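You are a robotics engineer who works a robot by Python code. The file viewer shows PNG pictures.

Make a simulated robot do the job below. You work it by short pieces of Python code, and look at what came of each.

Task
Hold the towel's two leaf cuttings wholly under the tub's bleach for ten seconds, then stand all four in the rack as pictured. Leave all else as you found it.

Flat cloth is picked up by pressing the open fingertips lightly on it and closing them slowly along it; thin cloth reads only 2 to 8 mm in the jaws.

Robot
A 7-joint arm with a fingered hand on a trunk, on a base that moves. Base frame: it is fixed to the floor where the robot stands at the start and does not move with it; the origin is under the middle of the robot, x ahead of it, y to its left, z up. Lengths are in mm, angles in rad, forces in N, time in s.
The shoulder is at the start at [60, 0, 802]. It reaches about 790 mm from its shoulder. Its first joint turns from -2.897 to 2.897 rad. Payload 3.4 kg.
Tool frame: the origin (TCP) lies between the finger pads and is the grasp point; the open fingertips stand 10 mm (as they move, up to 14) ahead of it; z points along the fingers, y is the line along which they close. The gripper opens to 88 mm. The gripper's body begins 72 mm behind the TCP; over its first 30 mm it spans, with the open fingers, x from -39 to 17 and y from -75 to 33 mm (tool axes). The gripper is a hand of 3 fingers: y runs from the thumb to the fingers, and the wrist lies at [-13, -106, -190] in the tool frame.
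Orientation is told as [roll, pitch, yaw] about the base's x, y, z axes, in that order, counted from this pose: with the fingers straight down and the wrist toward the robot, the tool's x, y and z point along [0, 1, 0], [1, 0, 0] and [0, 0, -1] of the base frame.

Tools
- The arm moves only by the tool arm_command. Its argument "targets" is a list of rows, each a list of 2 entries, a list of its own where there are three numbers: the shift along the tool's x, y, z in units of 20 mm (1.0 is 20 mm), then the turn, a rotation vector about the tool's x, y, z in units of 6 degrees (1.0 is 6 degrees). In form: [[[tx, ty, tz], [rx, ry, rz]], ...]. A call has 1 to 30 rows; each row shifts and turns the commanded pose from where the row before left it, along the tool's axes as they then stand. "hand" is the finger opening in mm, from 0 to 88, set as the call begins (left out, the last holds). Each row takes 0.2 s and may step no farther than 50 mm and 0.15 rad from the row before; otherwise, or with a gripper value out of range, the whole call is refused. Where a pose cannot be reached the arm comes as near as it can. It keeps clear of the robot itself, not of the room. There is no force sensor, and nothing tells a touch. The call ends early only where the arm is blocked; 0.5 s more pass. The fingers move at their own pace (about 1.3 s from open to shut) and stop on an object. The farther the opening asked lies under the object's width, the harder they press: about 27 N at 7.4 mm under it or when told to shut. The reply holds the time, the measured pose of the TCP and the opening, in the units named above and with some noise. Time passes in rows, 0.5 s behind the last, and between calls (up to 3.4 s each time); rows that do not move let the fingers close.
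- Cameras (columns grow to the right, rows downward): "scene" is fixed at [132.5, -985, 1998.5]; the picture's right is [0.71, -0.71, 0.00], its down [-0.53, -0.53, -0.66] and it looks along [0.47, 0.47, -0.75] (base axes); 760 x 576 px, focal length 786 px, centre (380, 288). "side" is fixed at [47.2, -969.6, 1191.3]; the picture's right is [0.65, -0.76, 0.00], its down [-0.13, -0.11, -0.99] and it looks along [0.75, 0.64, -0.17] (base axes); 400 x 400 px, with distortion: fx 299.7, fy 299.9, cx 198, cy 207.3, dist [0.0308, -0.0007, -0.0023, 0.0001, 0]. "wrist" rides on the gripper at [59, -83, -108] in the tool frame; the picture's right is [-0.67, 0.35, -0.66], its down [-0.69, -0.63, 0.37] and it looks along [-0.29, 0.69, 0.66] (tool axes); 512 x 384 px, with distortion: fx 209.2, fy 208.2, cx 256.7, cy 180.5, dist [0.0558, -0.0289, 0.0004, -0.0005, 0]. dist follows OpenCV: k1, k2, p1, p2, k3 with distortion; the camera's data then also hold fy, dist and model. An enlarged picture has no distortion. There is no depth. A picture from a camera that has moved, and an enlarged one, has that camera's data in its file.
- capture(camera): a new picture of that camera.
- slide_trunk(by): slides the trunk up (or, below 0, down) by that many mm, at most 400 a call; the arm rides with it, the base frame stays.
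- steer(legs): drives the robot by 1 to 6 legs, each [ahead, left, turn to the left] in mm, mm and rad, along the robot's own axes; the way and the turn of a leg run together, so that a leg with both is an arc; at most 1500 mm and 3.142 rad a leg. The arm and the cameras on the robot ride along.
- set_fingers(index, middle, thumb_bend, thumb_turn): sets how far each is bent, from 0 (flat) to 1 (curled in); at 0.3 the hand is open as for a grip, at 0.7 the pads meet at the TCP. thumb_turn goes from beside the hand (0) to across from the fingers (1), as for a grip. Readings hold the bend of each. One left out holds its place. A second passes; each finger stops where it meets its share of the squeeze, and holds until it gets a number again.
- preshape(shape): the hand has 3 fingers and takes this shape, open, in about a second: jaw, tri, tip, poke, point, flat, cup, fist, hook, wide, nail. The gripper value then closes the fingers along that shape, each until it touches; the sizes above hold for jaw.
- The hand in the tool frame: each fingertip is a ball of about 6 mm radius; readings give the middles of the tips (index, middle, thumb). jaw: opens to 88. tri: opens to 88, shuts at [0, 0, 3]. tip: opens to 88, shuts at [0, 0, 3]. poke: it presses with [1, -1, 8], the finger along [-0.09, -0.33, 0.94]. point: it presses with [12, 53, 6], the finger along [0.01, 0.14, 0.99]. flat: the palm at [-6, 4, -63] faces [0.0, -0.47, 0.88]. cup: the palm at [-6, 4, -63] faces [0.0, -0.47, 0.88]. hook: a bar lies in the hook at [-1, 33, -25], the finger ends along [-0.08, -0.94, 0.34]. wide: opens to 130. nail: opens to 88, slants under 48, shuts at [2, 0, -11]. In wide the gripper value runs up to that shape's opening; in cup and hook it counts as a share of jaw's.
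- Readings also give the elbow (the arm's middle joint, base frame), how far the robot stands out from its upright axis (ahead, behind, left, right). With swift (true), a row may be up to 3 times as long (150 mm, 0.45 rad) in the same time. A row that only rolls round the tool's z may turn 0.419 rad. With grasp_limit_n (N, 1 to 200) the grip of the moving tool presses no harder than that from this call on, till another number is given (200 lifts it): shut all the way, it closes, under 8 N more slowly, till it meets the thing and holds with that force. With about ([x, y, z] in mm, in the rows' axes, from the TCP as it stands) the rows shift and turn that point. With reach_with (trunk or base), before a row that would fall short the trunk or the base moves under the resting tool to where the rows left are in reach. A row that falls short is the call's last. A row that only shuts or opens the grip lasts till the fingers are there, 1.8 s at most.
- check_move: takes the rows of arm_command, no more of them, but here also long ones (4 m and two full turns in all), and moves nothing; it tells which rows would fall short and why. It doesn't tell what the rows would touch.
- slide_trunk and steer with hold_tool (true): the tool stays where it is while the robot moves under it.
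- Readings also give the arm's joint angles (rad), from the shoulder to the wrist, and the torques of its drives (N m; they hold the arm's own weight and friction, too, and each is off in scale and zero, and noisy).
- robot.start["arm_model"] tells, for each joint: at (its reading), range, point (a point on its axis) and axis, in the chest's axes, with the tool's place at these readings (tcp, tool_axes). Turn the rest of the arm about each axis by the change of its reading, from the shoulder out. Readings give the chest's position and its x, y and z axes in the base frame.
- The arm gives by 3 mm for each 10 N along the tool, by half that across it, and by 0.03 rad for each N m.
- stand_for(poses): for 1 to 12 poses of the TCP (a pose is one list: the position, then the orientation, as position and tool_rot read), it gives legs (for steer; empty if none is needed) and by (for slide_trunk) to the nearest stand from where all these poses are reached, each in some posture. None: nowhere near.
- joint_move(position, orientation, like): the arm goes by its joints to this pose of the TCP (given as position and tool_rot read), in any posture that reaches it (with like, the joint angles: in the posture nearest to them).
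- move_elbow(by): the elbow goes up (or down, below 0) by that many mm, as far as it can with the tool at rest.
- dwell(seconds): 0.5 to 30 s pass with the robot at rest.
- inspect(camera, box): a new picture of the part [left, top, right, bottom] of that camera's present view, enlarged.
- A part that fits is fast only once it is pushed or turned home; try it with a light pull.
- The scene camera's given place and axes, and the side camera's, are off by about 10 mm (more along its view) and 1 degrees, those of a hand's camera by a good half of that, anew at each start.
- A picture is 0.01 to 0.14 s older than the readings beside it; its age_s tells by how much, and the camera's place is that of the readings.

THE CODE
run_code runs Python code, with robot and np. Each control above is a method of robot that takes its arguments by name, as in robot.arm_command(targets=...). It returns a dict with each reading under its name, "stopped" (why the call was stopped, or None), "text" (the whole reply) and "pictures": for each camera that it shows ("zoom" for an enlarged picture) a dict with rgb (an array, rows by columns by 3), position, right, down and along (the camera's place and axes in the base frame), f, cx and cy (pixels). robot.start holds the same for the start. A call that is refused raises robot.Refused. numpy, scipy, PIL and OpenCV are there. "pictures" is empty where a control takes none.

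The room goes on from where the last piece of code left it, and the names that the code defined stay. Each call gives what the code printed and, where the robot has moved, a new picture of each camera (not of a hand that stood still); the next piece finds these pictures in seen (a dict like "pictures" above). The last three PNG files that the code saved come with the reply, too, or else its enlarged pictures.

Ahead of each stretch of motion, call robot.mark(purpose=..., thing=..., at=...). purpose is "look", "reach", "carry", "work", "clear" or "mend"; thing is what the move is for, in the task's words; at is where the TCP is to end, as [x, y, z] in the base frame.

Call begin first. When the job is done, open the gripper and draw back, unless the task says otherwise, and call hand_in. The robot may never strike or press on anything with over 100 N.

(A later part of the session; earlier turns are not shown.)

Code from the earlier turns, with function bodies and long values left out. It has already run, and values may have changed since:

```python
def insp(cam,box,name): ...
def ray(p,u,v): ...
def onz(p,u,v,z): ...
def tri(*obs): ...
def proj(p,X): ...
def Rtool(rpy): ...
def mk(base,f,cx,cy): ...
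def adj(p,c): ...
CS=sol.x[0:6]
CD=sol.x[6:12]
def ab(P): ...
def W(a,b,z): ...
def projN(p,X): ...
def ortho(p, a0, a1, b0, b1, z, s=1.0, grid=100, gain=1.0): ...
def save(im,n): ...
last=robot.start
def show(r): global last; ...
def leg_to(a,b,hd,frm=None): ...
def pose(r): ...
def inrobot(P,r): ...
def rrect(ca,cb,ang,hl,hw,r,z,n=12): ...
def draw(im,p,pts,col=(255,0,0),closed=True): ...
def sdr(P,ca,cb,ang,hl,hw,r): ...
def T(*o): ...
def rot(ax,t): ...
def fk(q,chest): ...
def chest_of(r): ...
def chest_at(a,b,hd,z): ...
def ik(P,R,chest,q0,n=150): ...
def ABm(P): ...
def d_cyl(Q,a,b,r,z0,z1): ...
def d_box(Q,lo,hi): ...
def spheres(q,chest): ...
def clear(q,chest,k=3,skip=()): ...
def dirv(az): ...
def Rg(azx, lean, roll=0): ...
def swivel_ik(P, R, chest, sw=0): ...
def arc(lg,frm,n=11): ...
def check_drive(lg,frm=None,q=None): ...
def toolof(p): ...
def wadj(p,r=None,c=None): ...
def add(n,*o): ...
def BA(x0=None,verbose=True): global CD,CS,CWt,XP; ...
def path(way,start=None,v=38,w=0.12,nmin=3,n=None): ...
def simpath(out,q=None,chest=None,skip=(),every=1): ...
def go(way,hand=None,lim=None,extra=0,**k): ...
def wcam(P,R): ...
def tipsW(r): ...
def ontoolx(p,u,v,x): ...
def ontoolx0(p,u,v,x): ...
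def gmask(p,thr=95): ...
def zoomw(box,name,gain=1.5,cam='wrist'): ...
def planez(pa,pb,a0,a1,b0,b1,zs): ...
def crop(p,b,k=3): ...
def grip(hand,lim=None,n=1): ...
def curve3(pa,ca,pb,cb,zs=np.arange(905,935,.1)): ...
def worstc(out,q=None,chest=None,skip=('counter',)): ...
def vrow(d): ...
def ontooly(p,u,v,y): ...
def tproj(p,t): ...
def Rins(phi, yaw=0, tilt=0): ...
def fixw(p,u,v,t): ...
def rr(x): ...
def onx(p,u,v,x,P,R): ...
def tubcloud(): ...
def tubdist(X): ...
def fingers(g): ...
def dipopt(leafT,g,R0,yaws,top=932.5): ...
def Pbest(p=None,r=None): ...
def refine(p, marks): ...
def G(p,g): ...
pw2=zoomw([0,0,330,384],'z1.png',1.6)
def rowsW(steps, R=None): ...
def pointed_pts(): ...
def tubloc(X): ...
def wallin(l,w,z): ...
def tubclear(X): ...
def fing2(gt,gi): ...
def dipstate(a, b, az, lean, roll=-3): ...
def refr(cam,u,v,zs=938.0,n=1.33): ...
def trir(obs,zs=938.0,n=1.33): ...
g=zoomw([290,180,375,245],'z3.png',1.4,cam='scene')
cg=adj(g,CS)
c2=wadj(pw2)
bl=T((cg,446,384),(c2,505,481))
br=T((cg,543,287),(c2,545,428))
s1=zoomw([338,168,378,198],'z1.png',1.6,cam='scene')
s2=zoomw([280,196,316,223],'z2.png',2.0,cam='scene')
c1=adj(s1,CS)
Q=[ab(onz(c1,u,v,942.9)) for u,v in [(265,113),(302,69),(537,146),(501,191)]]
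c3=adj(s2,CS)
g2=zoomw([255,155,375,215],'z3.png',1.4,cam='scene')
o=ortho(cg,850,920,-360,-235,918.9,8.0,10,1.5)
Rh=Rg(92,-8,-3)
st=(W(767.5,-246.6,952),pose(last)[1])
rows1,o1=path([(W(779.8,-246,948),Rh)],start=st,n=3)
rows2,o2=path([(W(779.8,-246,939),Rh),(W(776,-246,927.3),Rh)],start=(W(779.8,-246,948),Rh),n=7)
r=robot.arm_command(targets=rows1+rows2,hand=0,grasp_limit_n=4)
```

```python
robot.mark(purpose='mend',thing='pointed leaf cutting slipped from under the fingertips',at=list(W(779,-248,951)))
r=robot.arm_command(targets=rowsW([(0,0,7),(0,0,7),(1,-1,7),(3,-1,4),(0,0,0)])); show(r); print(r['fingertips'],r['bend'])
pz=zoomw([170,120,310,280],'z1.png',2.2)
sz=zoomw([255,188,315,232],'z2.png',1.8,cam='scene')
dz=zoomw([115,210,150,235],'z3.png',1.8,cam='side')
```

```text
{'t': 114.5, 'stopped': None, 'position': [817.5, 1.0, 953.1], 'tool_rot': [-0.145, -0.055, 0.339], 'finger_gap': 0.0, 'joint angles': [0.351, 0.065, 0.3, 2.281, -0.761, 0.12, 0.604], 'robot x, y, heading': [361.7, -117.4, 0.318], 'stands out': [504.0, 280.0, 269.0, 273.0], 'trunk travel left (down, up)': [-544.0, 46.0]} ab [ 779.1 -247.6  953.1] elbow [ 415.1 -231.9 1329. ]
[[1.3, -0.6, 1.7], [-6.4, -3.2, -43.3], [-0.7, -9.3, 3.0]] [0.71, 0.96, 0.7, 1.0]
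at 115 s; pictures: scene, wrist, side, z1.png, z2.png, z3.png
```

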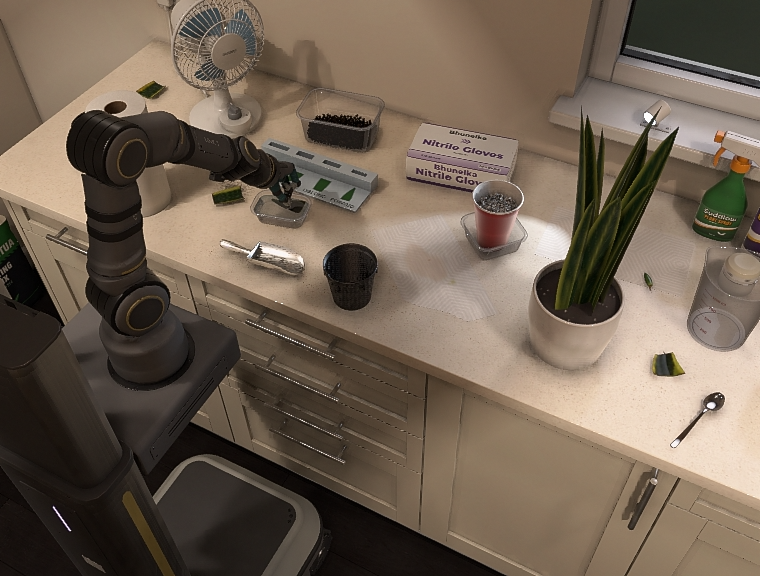

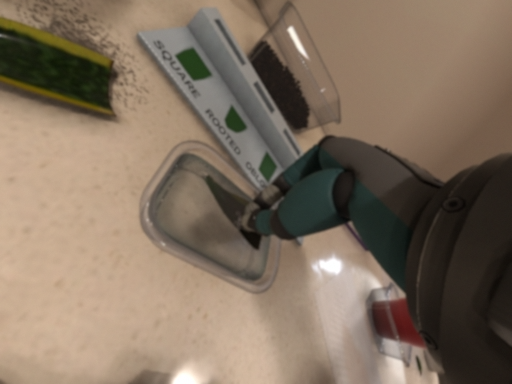

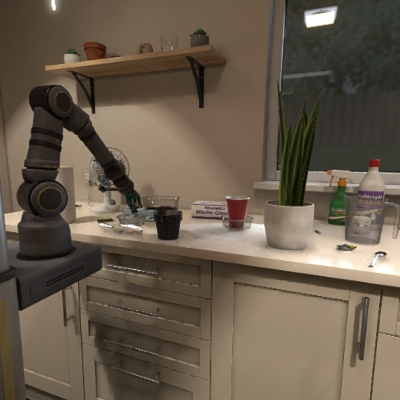

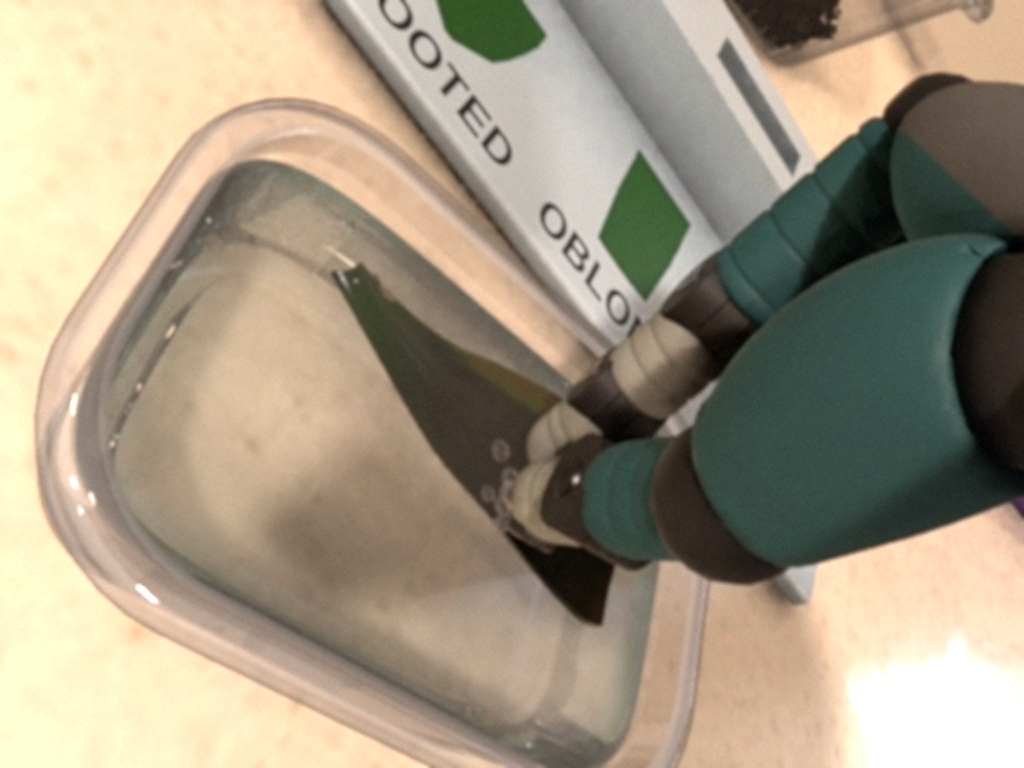

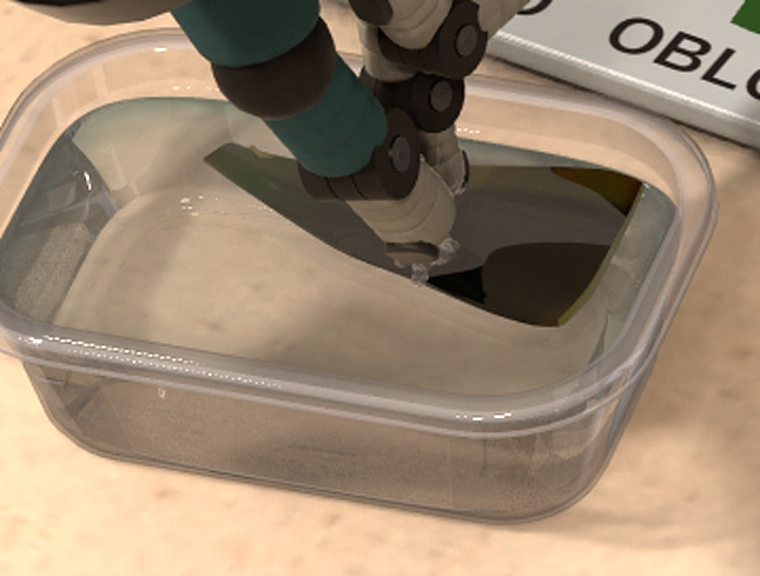

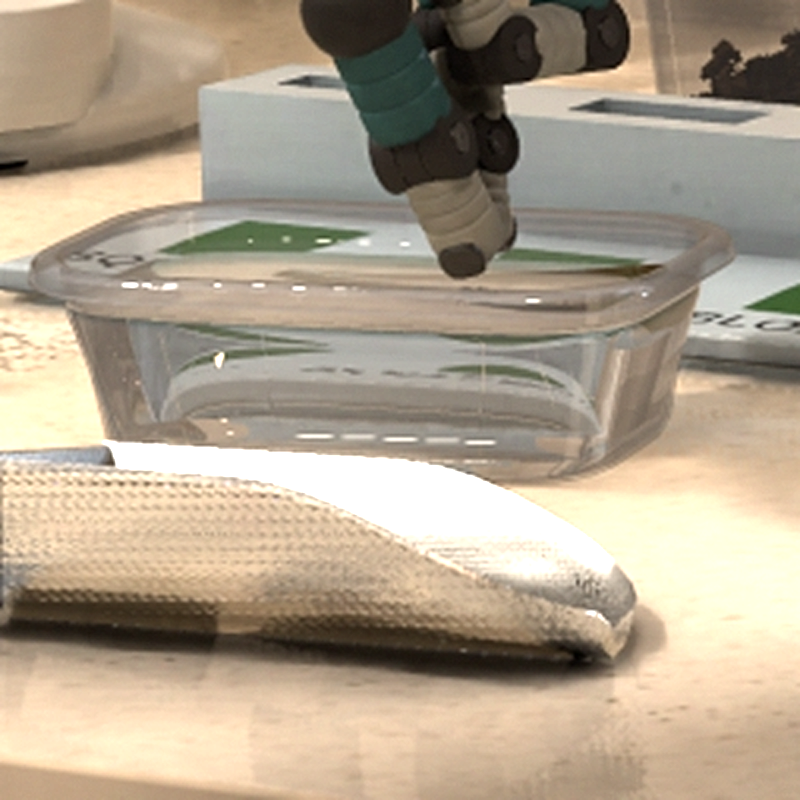

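```python
cs=adj(sz,CS); cd=adj(dz,CD)
sh,cw=refine(pz,[(XP['s3c'],800,162),(XP['s3a'],717,51)])
Pb=Pbest(pz); print(np.round(ab(Pb),1),np.round(sh,1))
print('far corner',T((cs,642,183),(cd,657,266)))
print('near corner',T((cs,558,326),(cw,601,625)))
print('tip',trir([(cs,203,159),(cw,331,271)],938.3),trir([(cs,228,142),(cw,361,262)],938.3))
print(np.round(ABm(np.array(tipsW(last))),1))
o=ortho(cs,740,815,-300,-190,938.3,8.0,10,1.8); save(o,'a1.png')
o=ortho(cw,740,815,-300,-190,938.3,8.0,10,2.2); save(o,'a2.png')
pz4=zoomw([225,180,295,245],'z1.png',2.2)
```

```text
shift [ 1.2 -0.9 -0.3] res [ 0.2 -1.6 -0.1  1.6]
[ 779.7 -247.3  952.6] [ 1.5 -0.5 -0.3]
far corner (array([ 802.8, -271.5,  940.1]), [0.9, 0.9])
near corner (array([ 770.5, -277.1,  939.3]), [0.9, 0.9])
tip (array([ 779.2, -204.2,  935.8]), [0.3, 0.3]) (array([ 783.6, -206.4,  937.9]), [0.4, 0.4])
[[ 778.6 -246.6  951.2]
 [ 773.5 -247.8  996.6]
 [ 770.  -249.   949.7]]
at 115 s; pictures: a1.png, a2.png, z1.png
```

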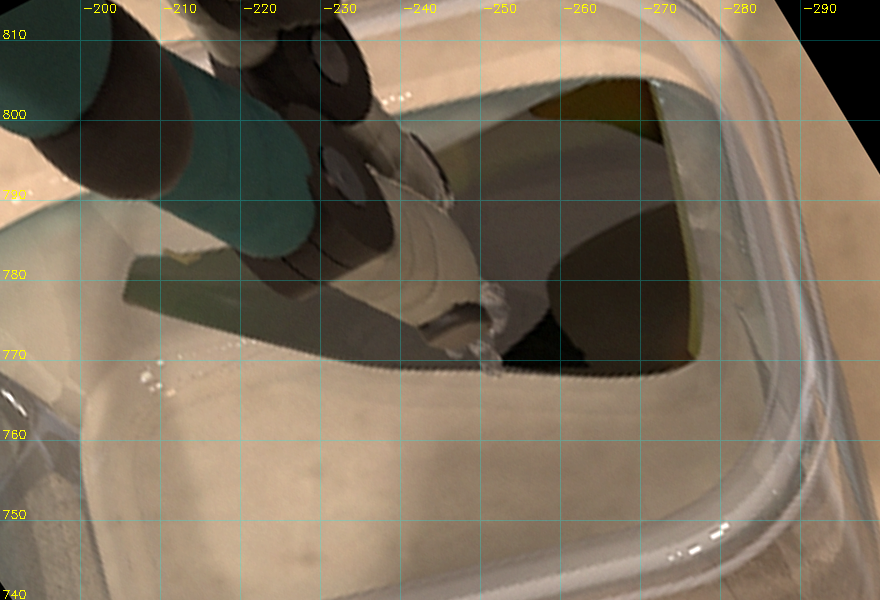

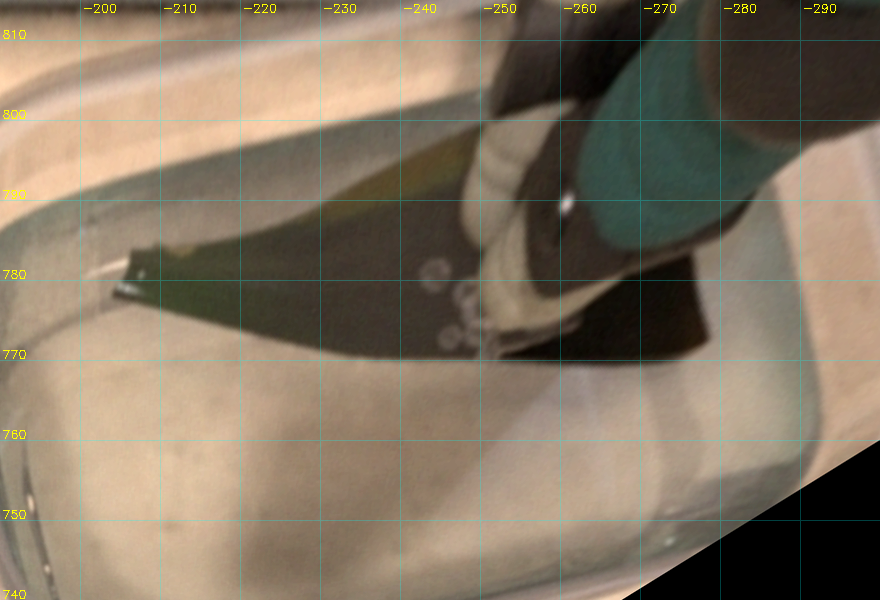

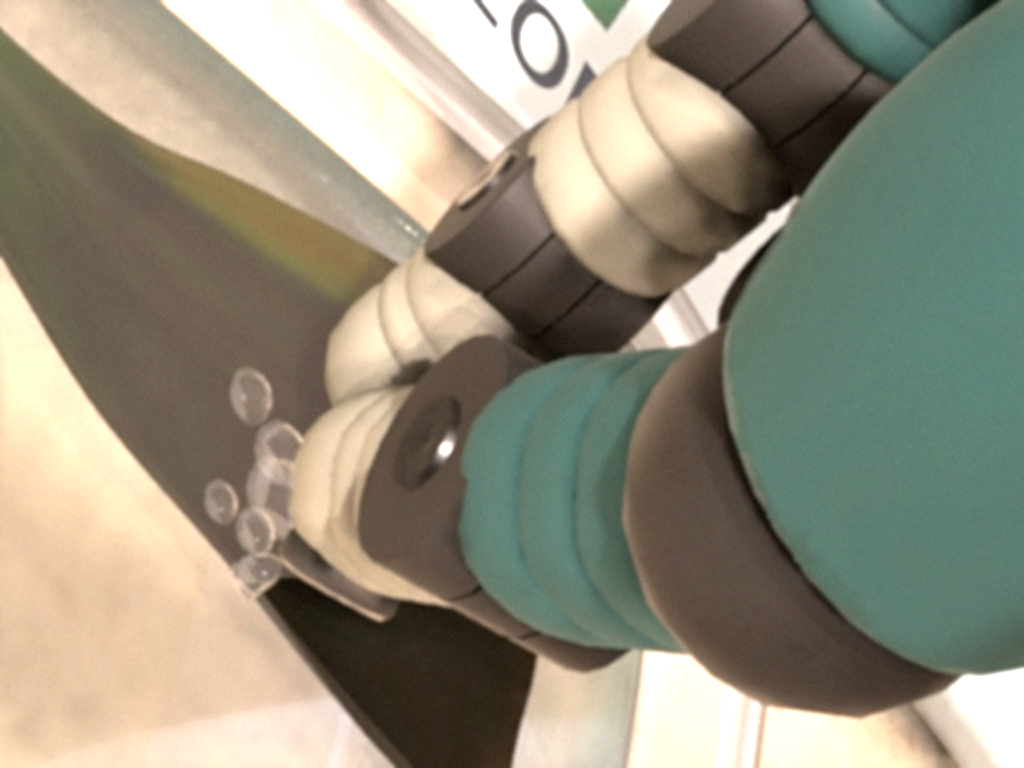

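```python
Rh=Rg(94,-8,-3)
robot.mark(purpose='work',thing='hold the pointed leaf cutting under the bleach',at=list(W(778,-252,927.5)))
r=go([(W(785,-252.5,949.5),Rh)],start=(W(779.7,-247.3,952.6),pose(last)[1]),hand=4,n=3)
print(np.round(ABm(np.array(tipsW(last))),1))
pz=zoomw([170,120,310,280],'z1.png',2.2)
sz=zoomw([255,188,315,232],'z2.png',1.8,cam='scene')
```

```text
{'t': 116.8, 'stopped': None, 'position': [824.9, -2.4, 948.7], 'tool_rot': [-0.139, -0.052, 0.383], 'finger_gap': 1.6, 'joint angles': [0.531, 0.103, 0.449, 2.255, -0.527, 0.098, 0.298], 'robot x, y, heading': [361.7, -117.4, 0.318], 'stands out': [512.0, 280.0, 269.0, 273.0], 'trunk travel left (down, up)': [-544.0, 46.0]} ab [ 785.1 -253.1  948.7] elbow [ 424.3 -240.2 1324.1]
miss [ 0.1 -0.6 -0.8] [0.  0.  0.2] tips [[1.3, 7.6, 4.2], [-6.5, -2.7, -40.2], [0.0, -8.4, 3.0]] [0.66, 0.93, 0.69, 1.0]
[[ 792.9 -251.8  944.8]
 [ 780.4 -254.3  989.2]
 [ 776.9 -254.1  945.3]]
at 117 s; pictures: scene, wrist, side, z1.png, z2.png
```

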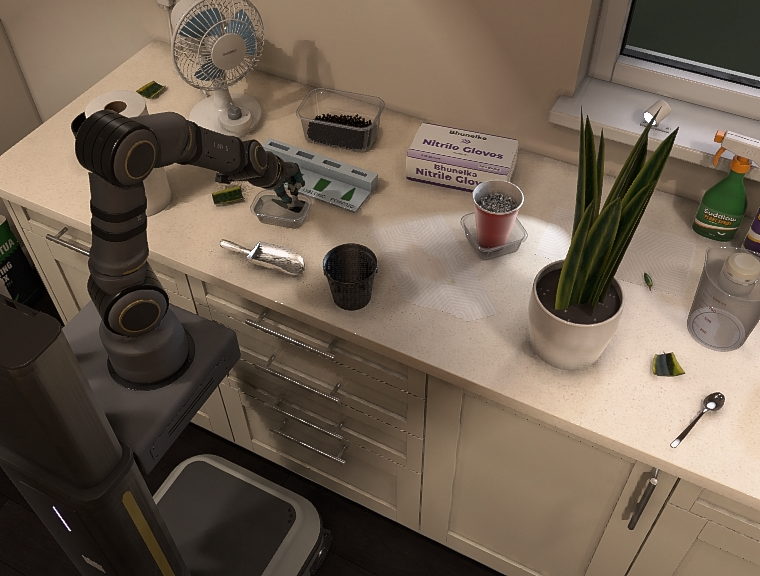

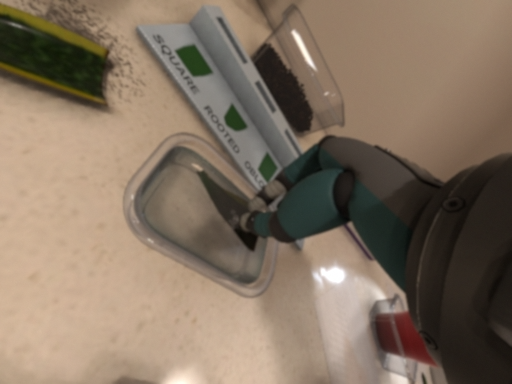

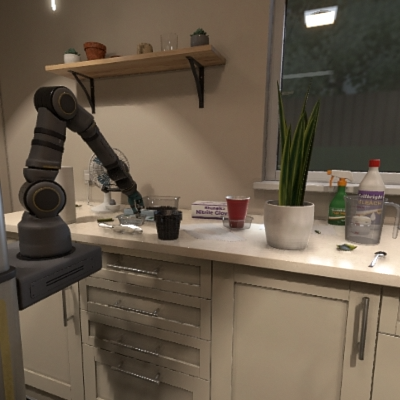

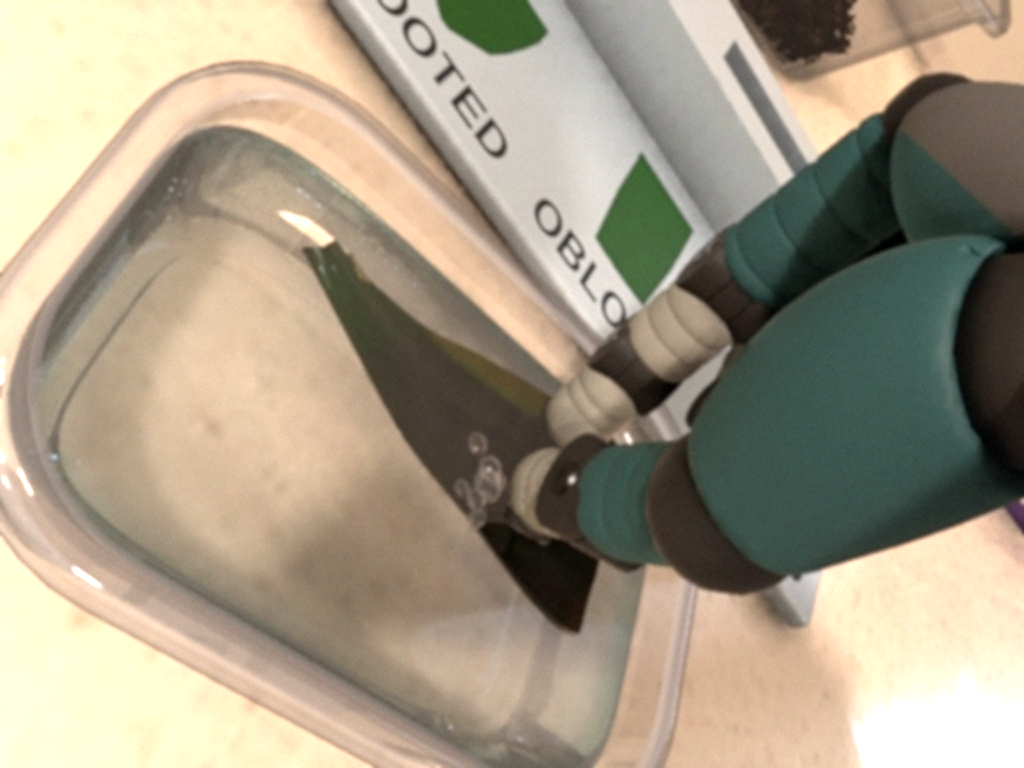

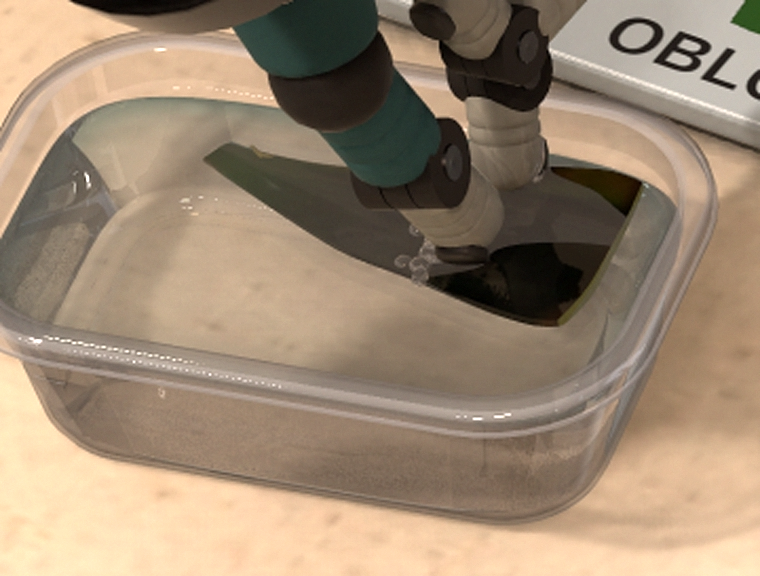

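```python
steps=[(0,0,-2.5),(-0.3,0,-2.5),(-0.8,0.1,-2.5),(-1.2,0.2,-2.5),(-1.2,0.2,-2.3),(-1.2,0.2,-2.2),(-1.1,0.2,-2.0),(-0.9,0.1,-1.6),(-0.6,0.1,-1.0)]
r=robot.arm_command(targets=rowsW(steps)); show(r); print(r['fingertips'],r['bend'])
t_under=r['t']
pz=zoomw([170,120,310,280],'z1.png',2.2)
sz=zoomw([255,188,315,232],'z2.png',1.8,cam='scene')
dz=zoomw([115,210,150,235],'z3.png',1.8,cam='side')
```

```text
{'t': 119.2, 'stopped': None, 'position': [816.5, -4.8, 928.7], 'tool_rot': [-0.138, -0.051, 0.384], 'finger_gap': 1.6, 'joint angles': [0.147, 0.12, 0.054, 2.299, -0.766, 0.019, 0.56], 'robot x, y, heading': [361.7, -117.4, 0.318], 'stands out': [504.0, 280.0, 269.0, 273.0], 'trunk travel left (down, up)': [-544.0, 46.0]} ab [ 776.4 -252.8  928.7] elbow [ 430.7 -225.7 1322.8]
[[1.3, 7.6, 4.2], [-6.5, -2.7, -40.2], [0.0, -8.4, 3.0]] [0.66, 0.93, 0.69, 1.0]
at 119 s; pictures: scene, wrist, side, z1.png, z2.png, z3.png
```

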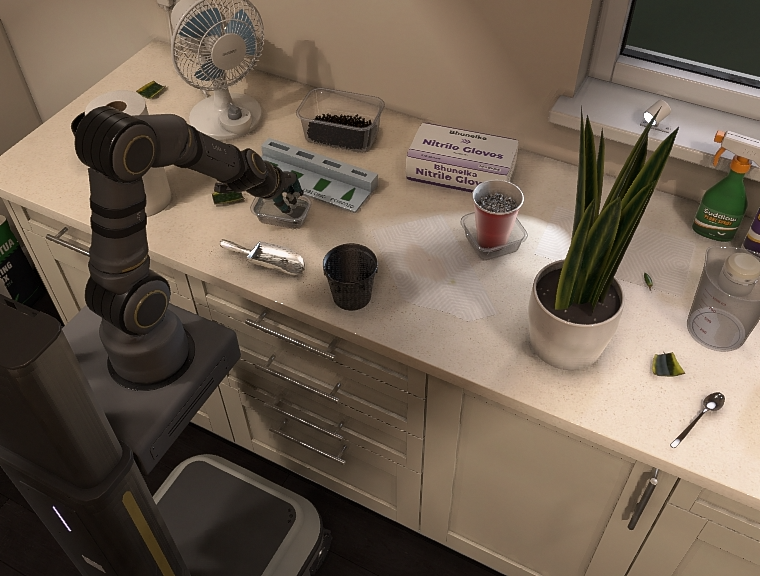

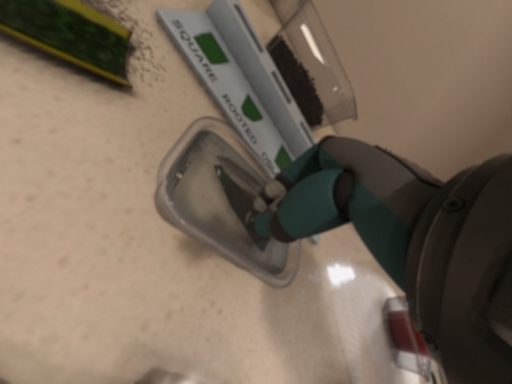

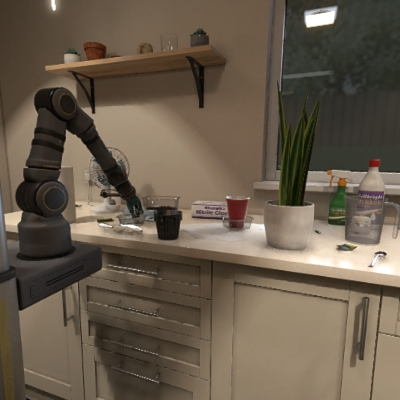

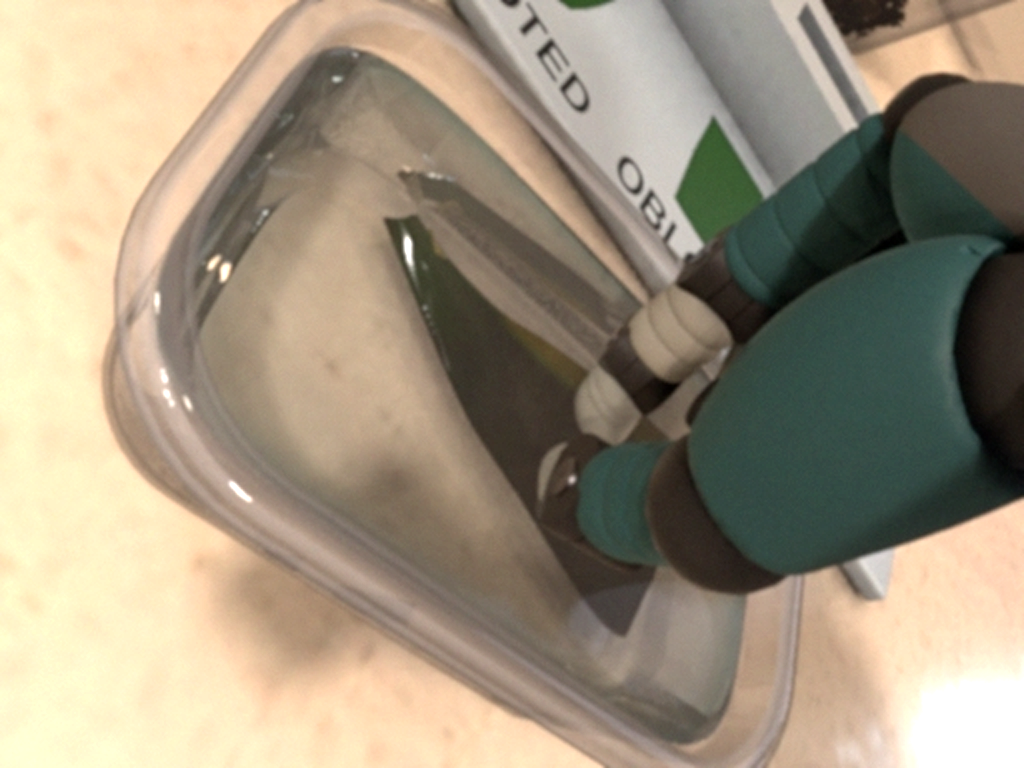

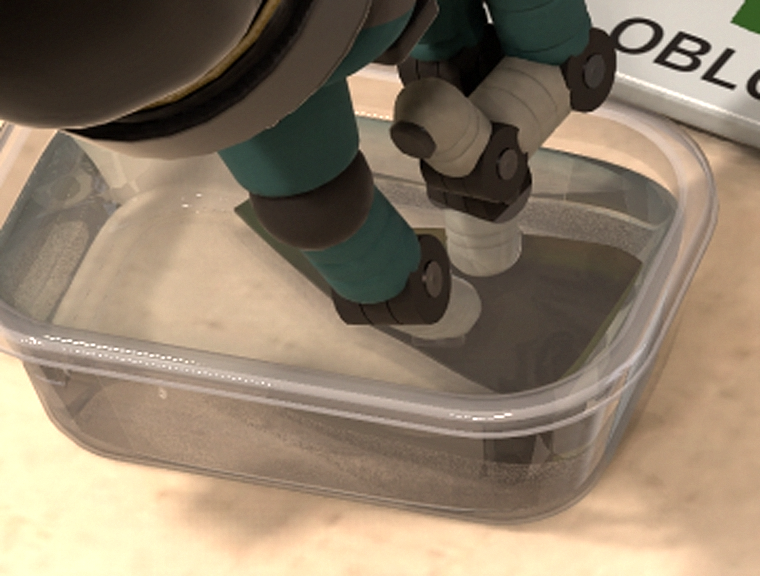

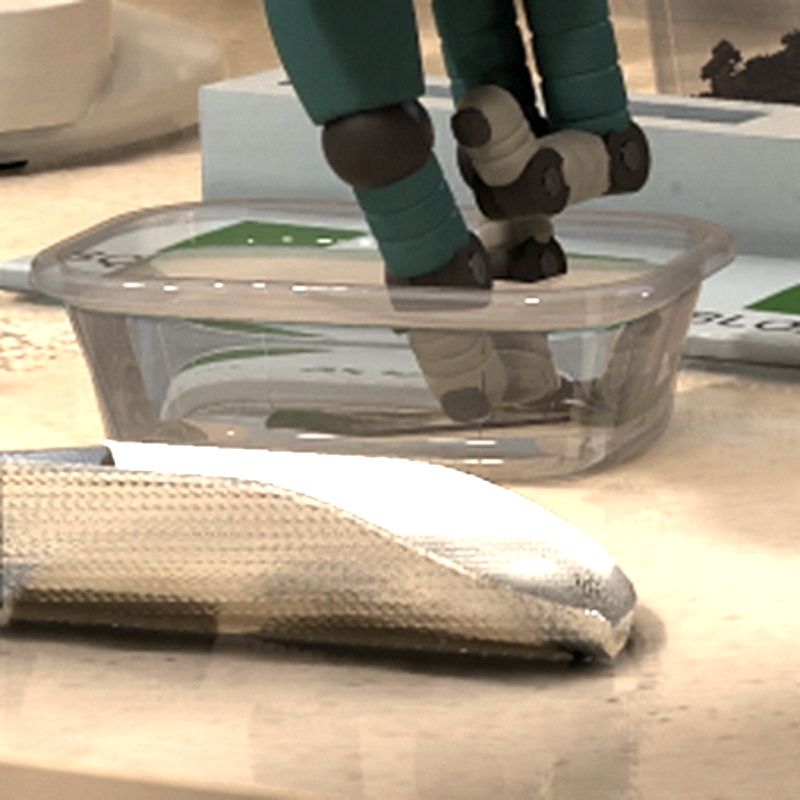

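```python
r=robot.dwell(seconds=11); show(r); print(r['fingertips'], r['t']-t_under)
pz=zoomw([170,120,310,280],'z1.png',2.2)
sz=zoomw([255,188,315,232],'z2.png',1.8,cam='scene')
dz=zoomw([115,210,150,235],'z3.png',1.8,cam='side')
```

```text
{'t': 130.2, 'stopped': None, 'position': [816.5, -5.1, 928.7], 'tool_rot': [-0.139, -0.051, 0.384], 'finger_gap': 1.6, 'joint angles': [0.143, 0.12, 0.051, 2.299, -0.768, 0.019, 0.56], 'robot x, y, heading': [361.7, -117.4, 0.318], 'stands out': [504.0, 280.0, 269.0, 273.0], 'trunk travel left (down, up)': [-544.0, 46.0]} ab [ 776.3 -253.1  928.7] elbow [ 430.7 -225.7 1322.8]
[[1.3, 7.6, 4.2], [-6.5, -2.7, -40.2], [0.0, -8.4, 3.0]] 10.999999999999986
at 130 s; pictures: scene, wrist, side, z1.png, z2.png, z3.png
```

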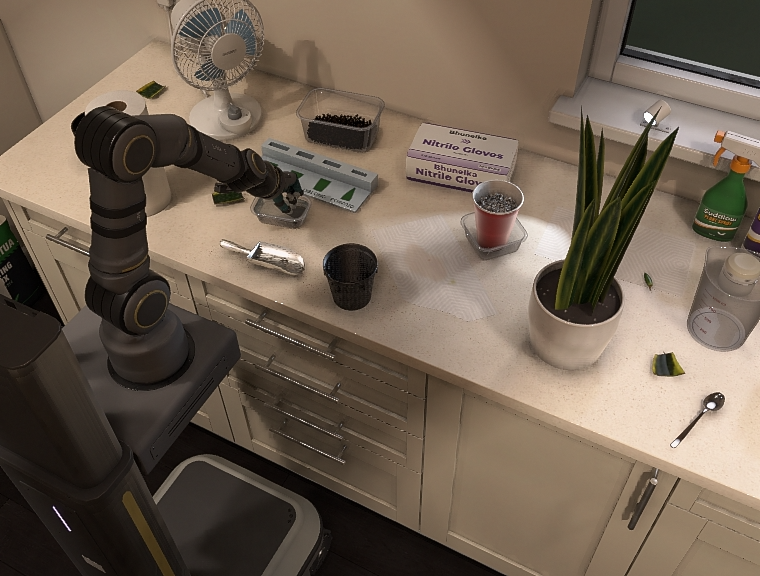

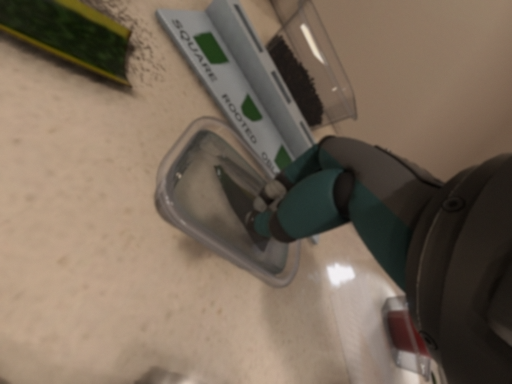

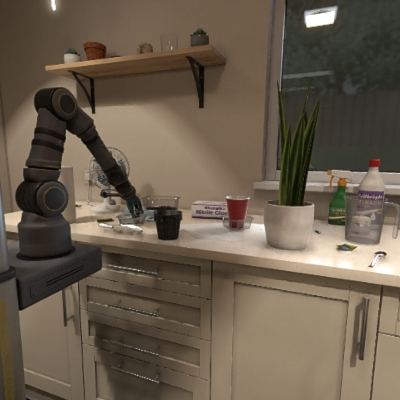

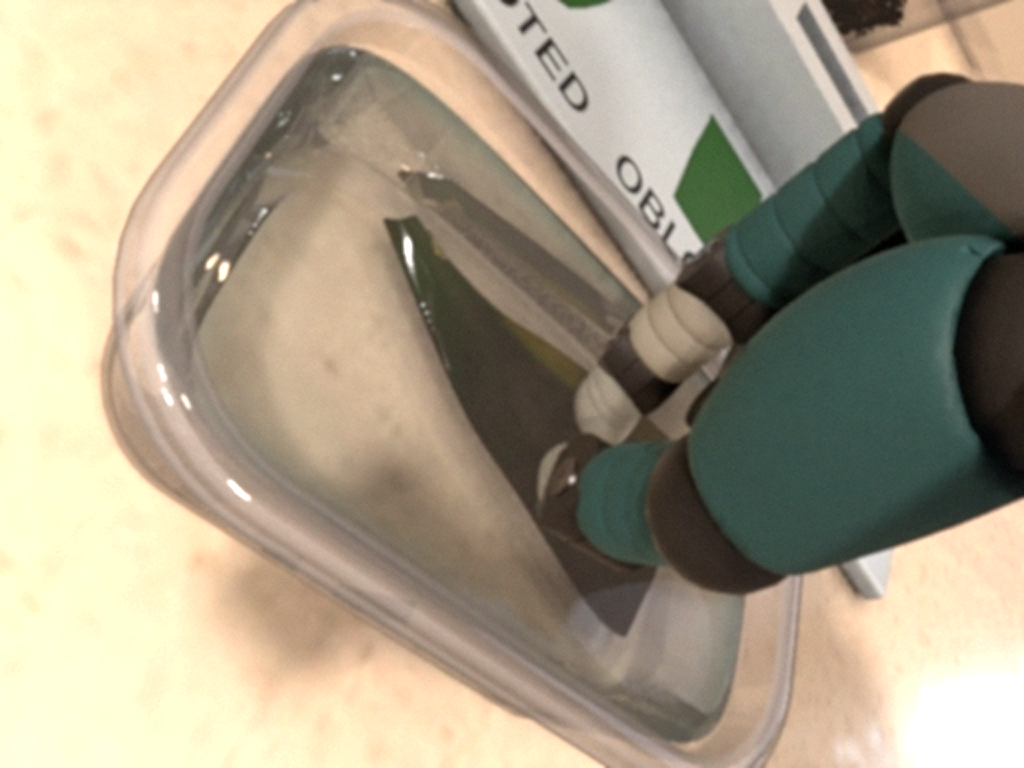

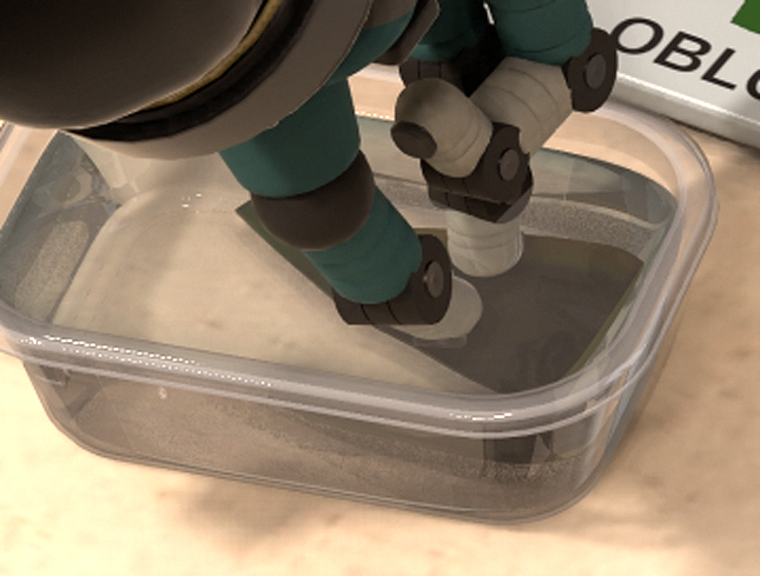

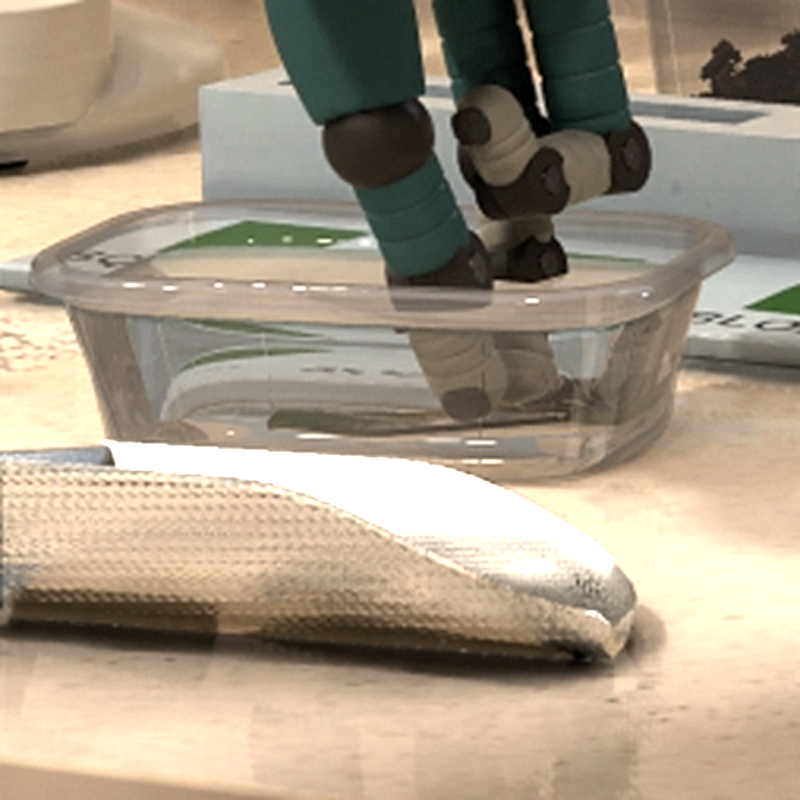

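```python
robot.mark(purpose='reach',thing='pointed leaf cutting, floating in the tub',at=list(W(769,-246,934)))
steps=[(0.5,0,3),(0.5,0,3.5),(0.5,0,3.5),(0.5,0,3.5),(0,0,3.5),(0,0,3),(0,0,3)]
r=robot.arm_command(targets=rowsW(steps)); show(r); print(r['fingertips'],r['bend'])
pz=zoomw([170,120,310,280],'z1.png',2.2)
sz=zoomw([255,188,315,232],'z2.png',1.8,cam='scene')
dz=zoomw([115,210,150,235],'z3.png',1.8,cam='side')
```

```text
{'t': 132.0, 'stopped': None, 'position': [818.8, -3.3, 953.1], 'tool_rot': [-0.139, -0.052, 0.384], 'finger_gap': 1.6, 'joint angles': [0.56, 0.072, 0.476, 2.272, -0.403, 0.105, 0.182], 'robot x, y, heading': [361.7, -117.4, 0.318], 'stands out': [507.0, 280.0, 269.0, 273.0], 'trunk travel left (down, up)': [-544.0, 46.0]} ab [ 779.  -252.1  953.1] elbow [ 417.  -234.7 1326. ]
[[1.3, 7.6, 4.2], [-6.5, -2.7, -40.2], [0.0, -8.4, 3.0]] [0.66, 0.93, 0.69, 1.0]
at 132 s; pictures: scene, wrist, side, z1.png, z2.png, z3.png
```

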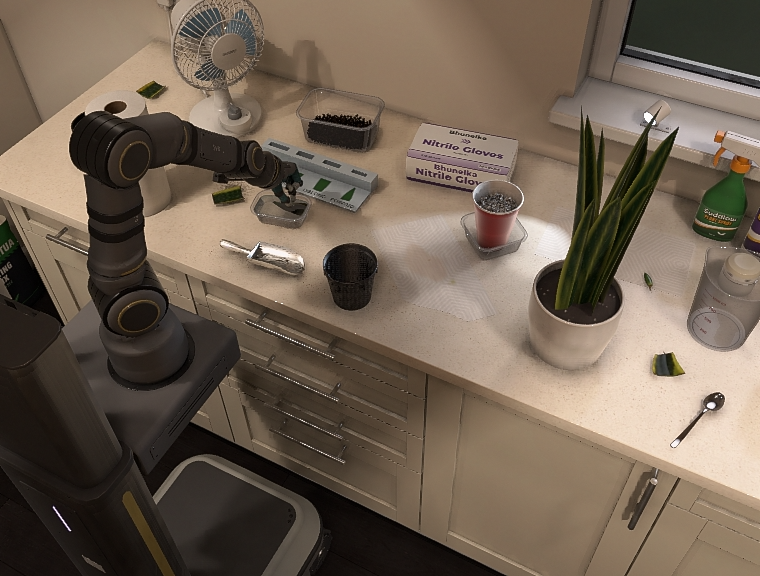

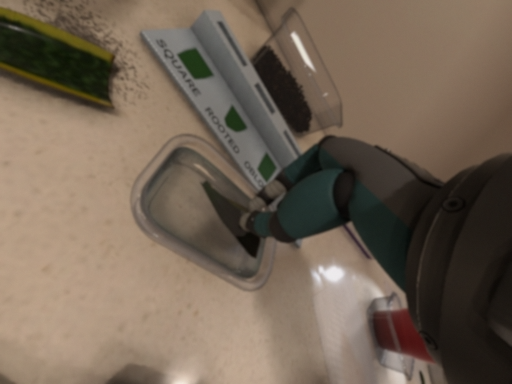

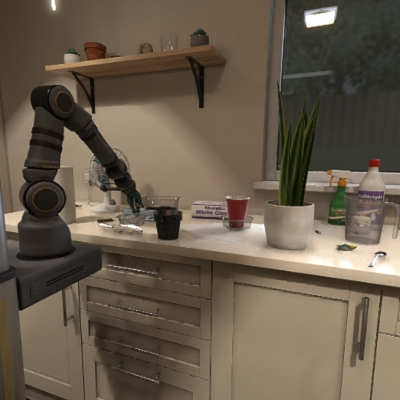

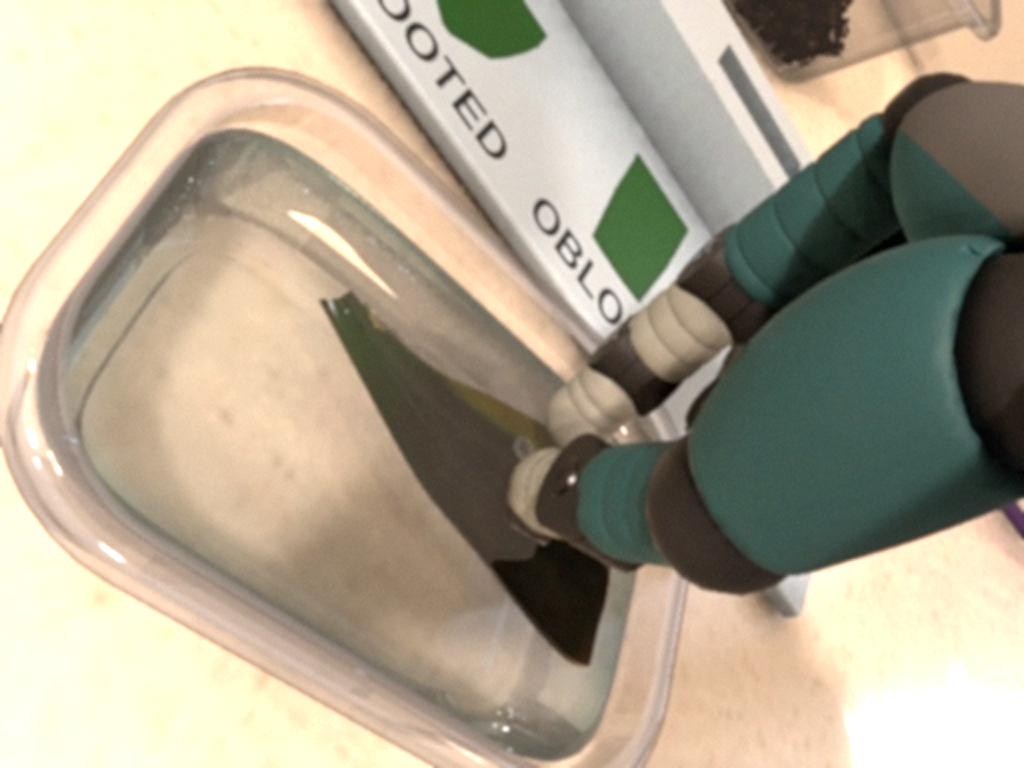

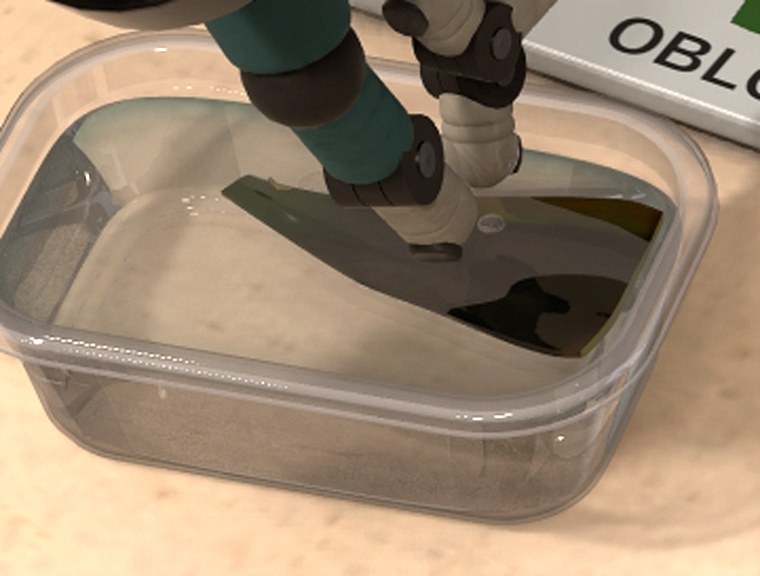

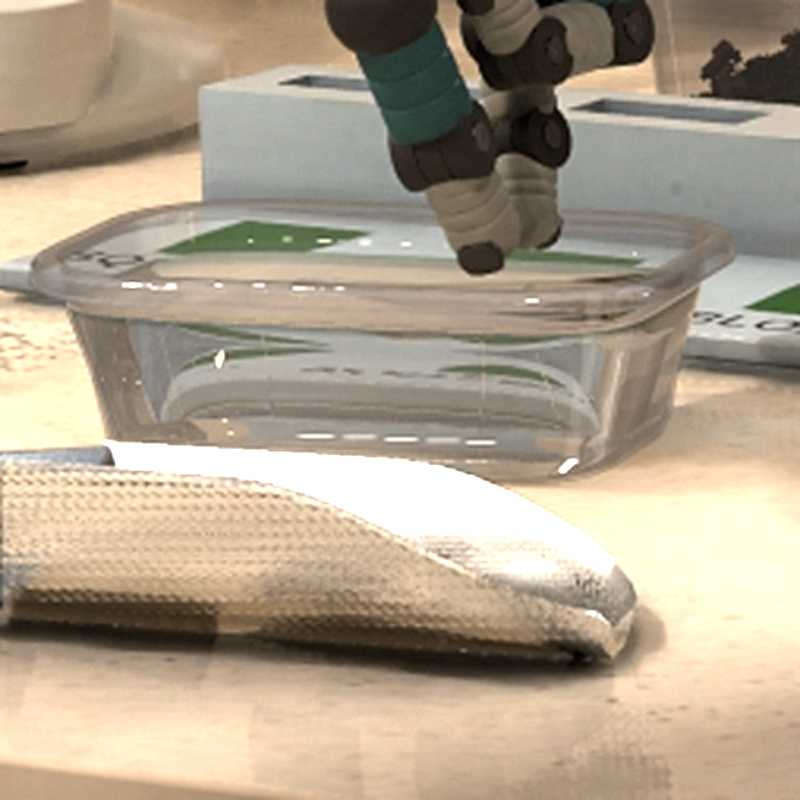

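```python
cs=adj(sz,CS); cd=adj(dz,CD)
sh,cw=refine(pz,[(XP['s3a'],718,56)])
Pb=Pbest(pz); print(np.round(ab(Pb),1),np.round(sh,1))
print('near corner',T((cs,582,356),(cw,589,665)))
print('far corner',np.round(ab(onz(cs,662,210,939.8)),1))
print('tip',trir([(cs,221,191),(cw,319,299)],938.3),trir([(cs,248,175),(cw,351,290)],938.3))
o=ortho(cs,740,815,-300,-190,938.3,8.0,10,1.8); save(o,'a1.png')
o=ortho(cw,740,815,-300,-190,938.3,8.0,10,2.2); save(o,'a2.png')
for az in (88,94):
  for lean in (-8,-20):
    for roll in (-3,3):
        R=Rg(az,lean,roll)
        for a in (769,771):
            F=fingers(16); X=W(a,-253,934)+F[:,:3]@R.T; c=tubclear(X)-F[:,3]
            print(az,lean,roll,a,round(c[:21].min(),1),round(c[21:42].min(),1),round(c[42:49].min(),1))
```

```text
shift [-0.6 -1.1 -0.9] res [-0.   0.2]
[ 780.2 -252.4  953.5] [-0.3 -1.3 -0.9]
near corner (array([ 764.8, -284.9,  940. ]), [0.2, 0.2])
far corner [ 799.5 -278.2  939.8]
tip (array([ 772.4, -211.8,  937.2]), [0.6, 0.6]) (array([ 777.2, -214.1,  938.6]), [0.3, 0.3])
88 -8 -3 769 2.0 7.9 13.9
88 -8 -3 771 3.9 6.2 12.6
88 -8 3 769 4.2 4.9 10.3
88 -8 3 771 6.0 3.4 9.1
88 -20 -3 769 2.7 6.1 13.3
88 -20 -3 771 4.6 4.5 12.1
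88 -20 3 769 4.6 3.1 9.7
88 -20 3 771 6.5 1.6 8.6
94 -8 -3 769 1.3 8.0 13.3
94 -8 -3 771 3.2 6.3 12.1
94 -8 3 769 3.5 5.0 9.7
94 -8 3 771 5.4 3.5 8.5
94 -20 -3 769 1.6 6.6 13.1
94 -20 -3 771 3.6 5.0 11.9
94 -20 3 769 3.6 3.5 9.5
94 -20 3 771 5.5 2.0 8.4
at 132 s; pictures: a1.png, a2.png
```

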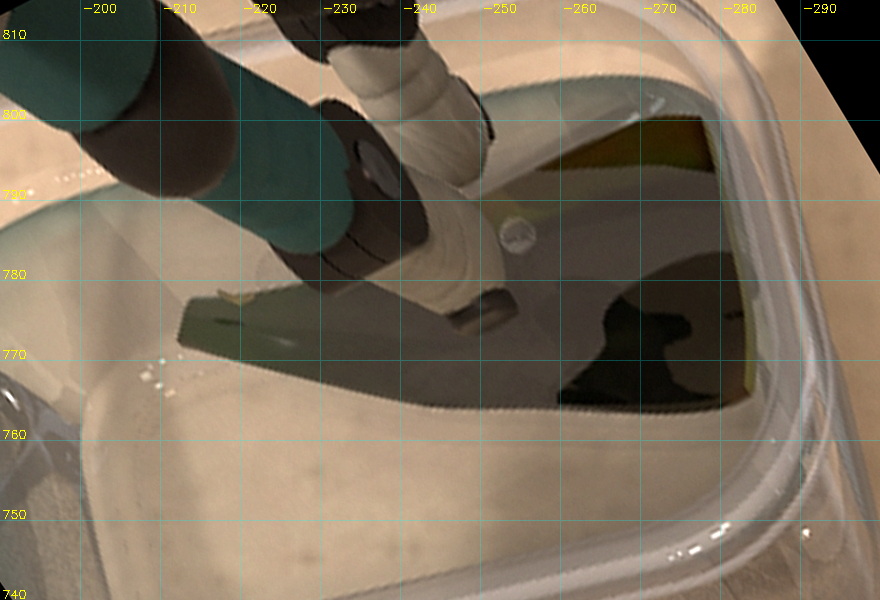

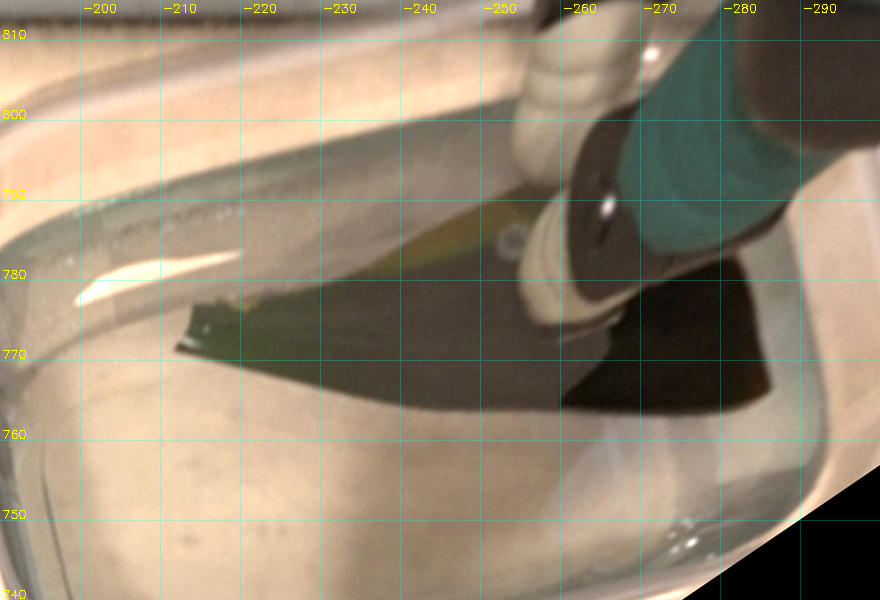

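```python
Rk=Rg(94,-18,0)
st=(W(780.0,-252.4,953.4),pose(last)[1])
rows1,o1=path([(W(769.8,-253,949),Rk)],start=st,n=3)
rows2,o2=path([(W(769.8,-253,935),Rk)],start=(W(769.8,-253,949),Rk),n=5)
r=robot.arm_command(targets=rows1+rows2,hand=16); show(r); print(r['fingertips'],r['bend'])
print(np.round(ABm(np.array(tipsW(last))),1))
pz=zoomw([170,120,310,280],'z1.png',2.2)
sz=zoomw([255,188,315,232],'z2.png',1.8,cam='scene')
dz=zoomw([115,210,150,235],'z3.png',1.8,cam='side')
```

```text
{'t': 134.3, 'stopped': None, 'position': [810.8, -5.5, 933.8], 'tool_rot': [-0.313, 0.001, 0.374], 'finger_gap': 17.5, 'joint angles': [0.213, 0.108, 0.243, 2.297, -1.33, 0.258, 1.093], 'robot x, y, heading': [361.7, -117.4, 0.318], 'stands out': [499.0, 280.0, 269.0, 273.0], 'trunk travel left (down, up)': [-544.0, 46.0]} ab [ 770.7 -251.7  933.8] elbow [ 429.  -228.7 1328.4]
[[0.0, 13.5, 3.2], [-6.5, -2.7, -40.2], [0.0, -15.4, 2.9]] [0.63, 0.93, 0.63, 1.0]
[[ 784.3 -251.9  930.7]
 [ 767.7 -245.7  974.1]
 [ 755.4 -253.6  931.1]]
at 135 s; pictures: scene, wrist, side, z1.png, z2.png, z3.png
```

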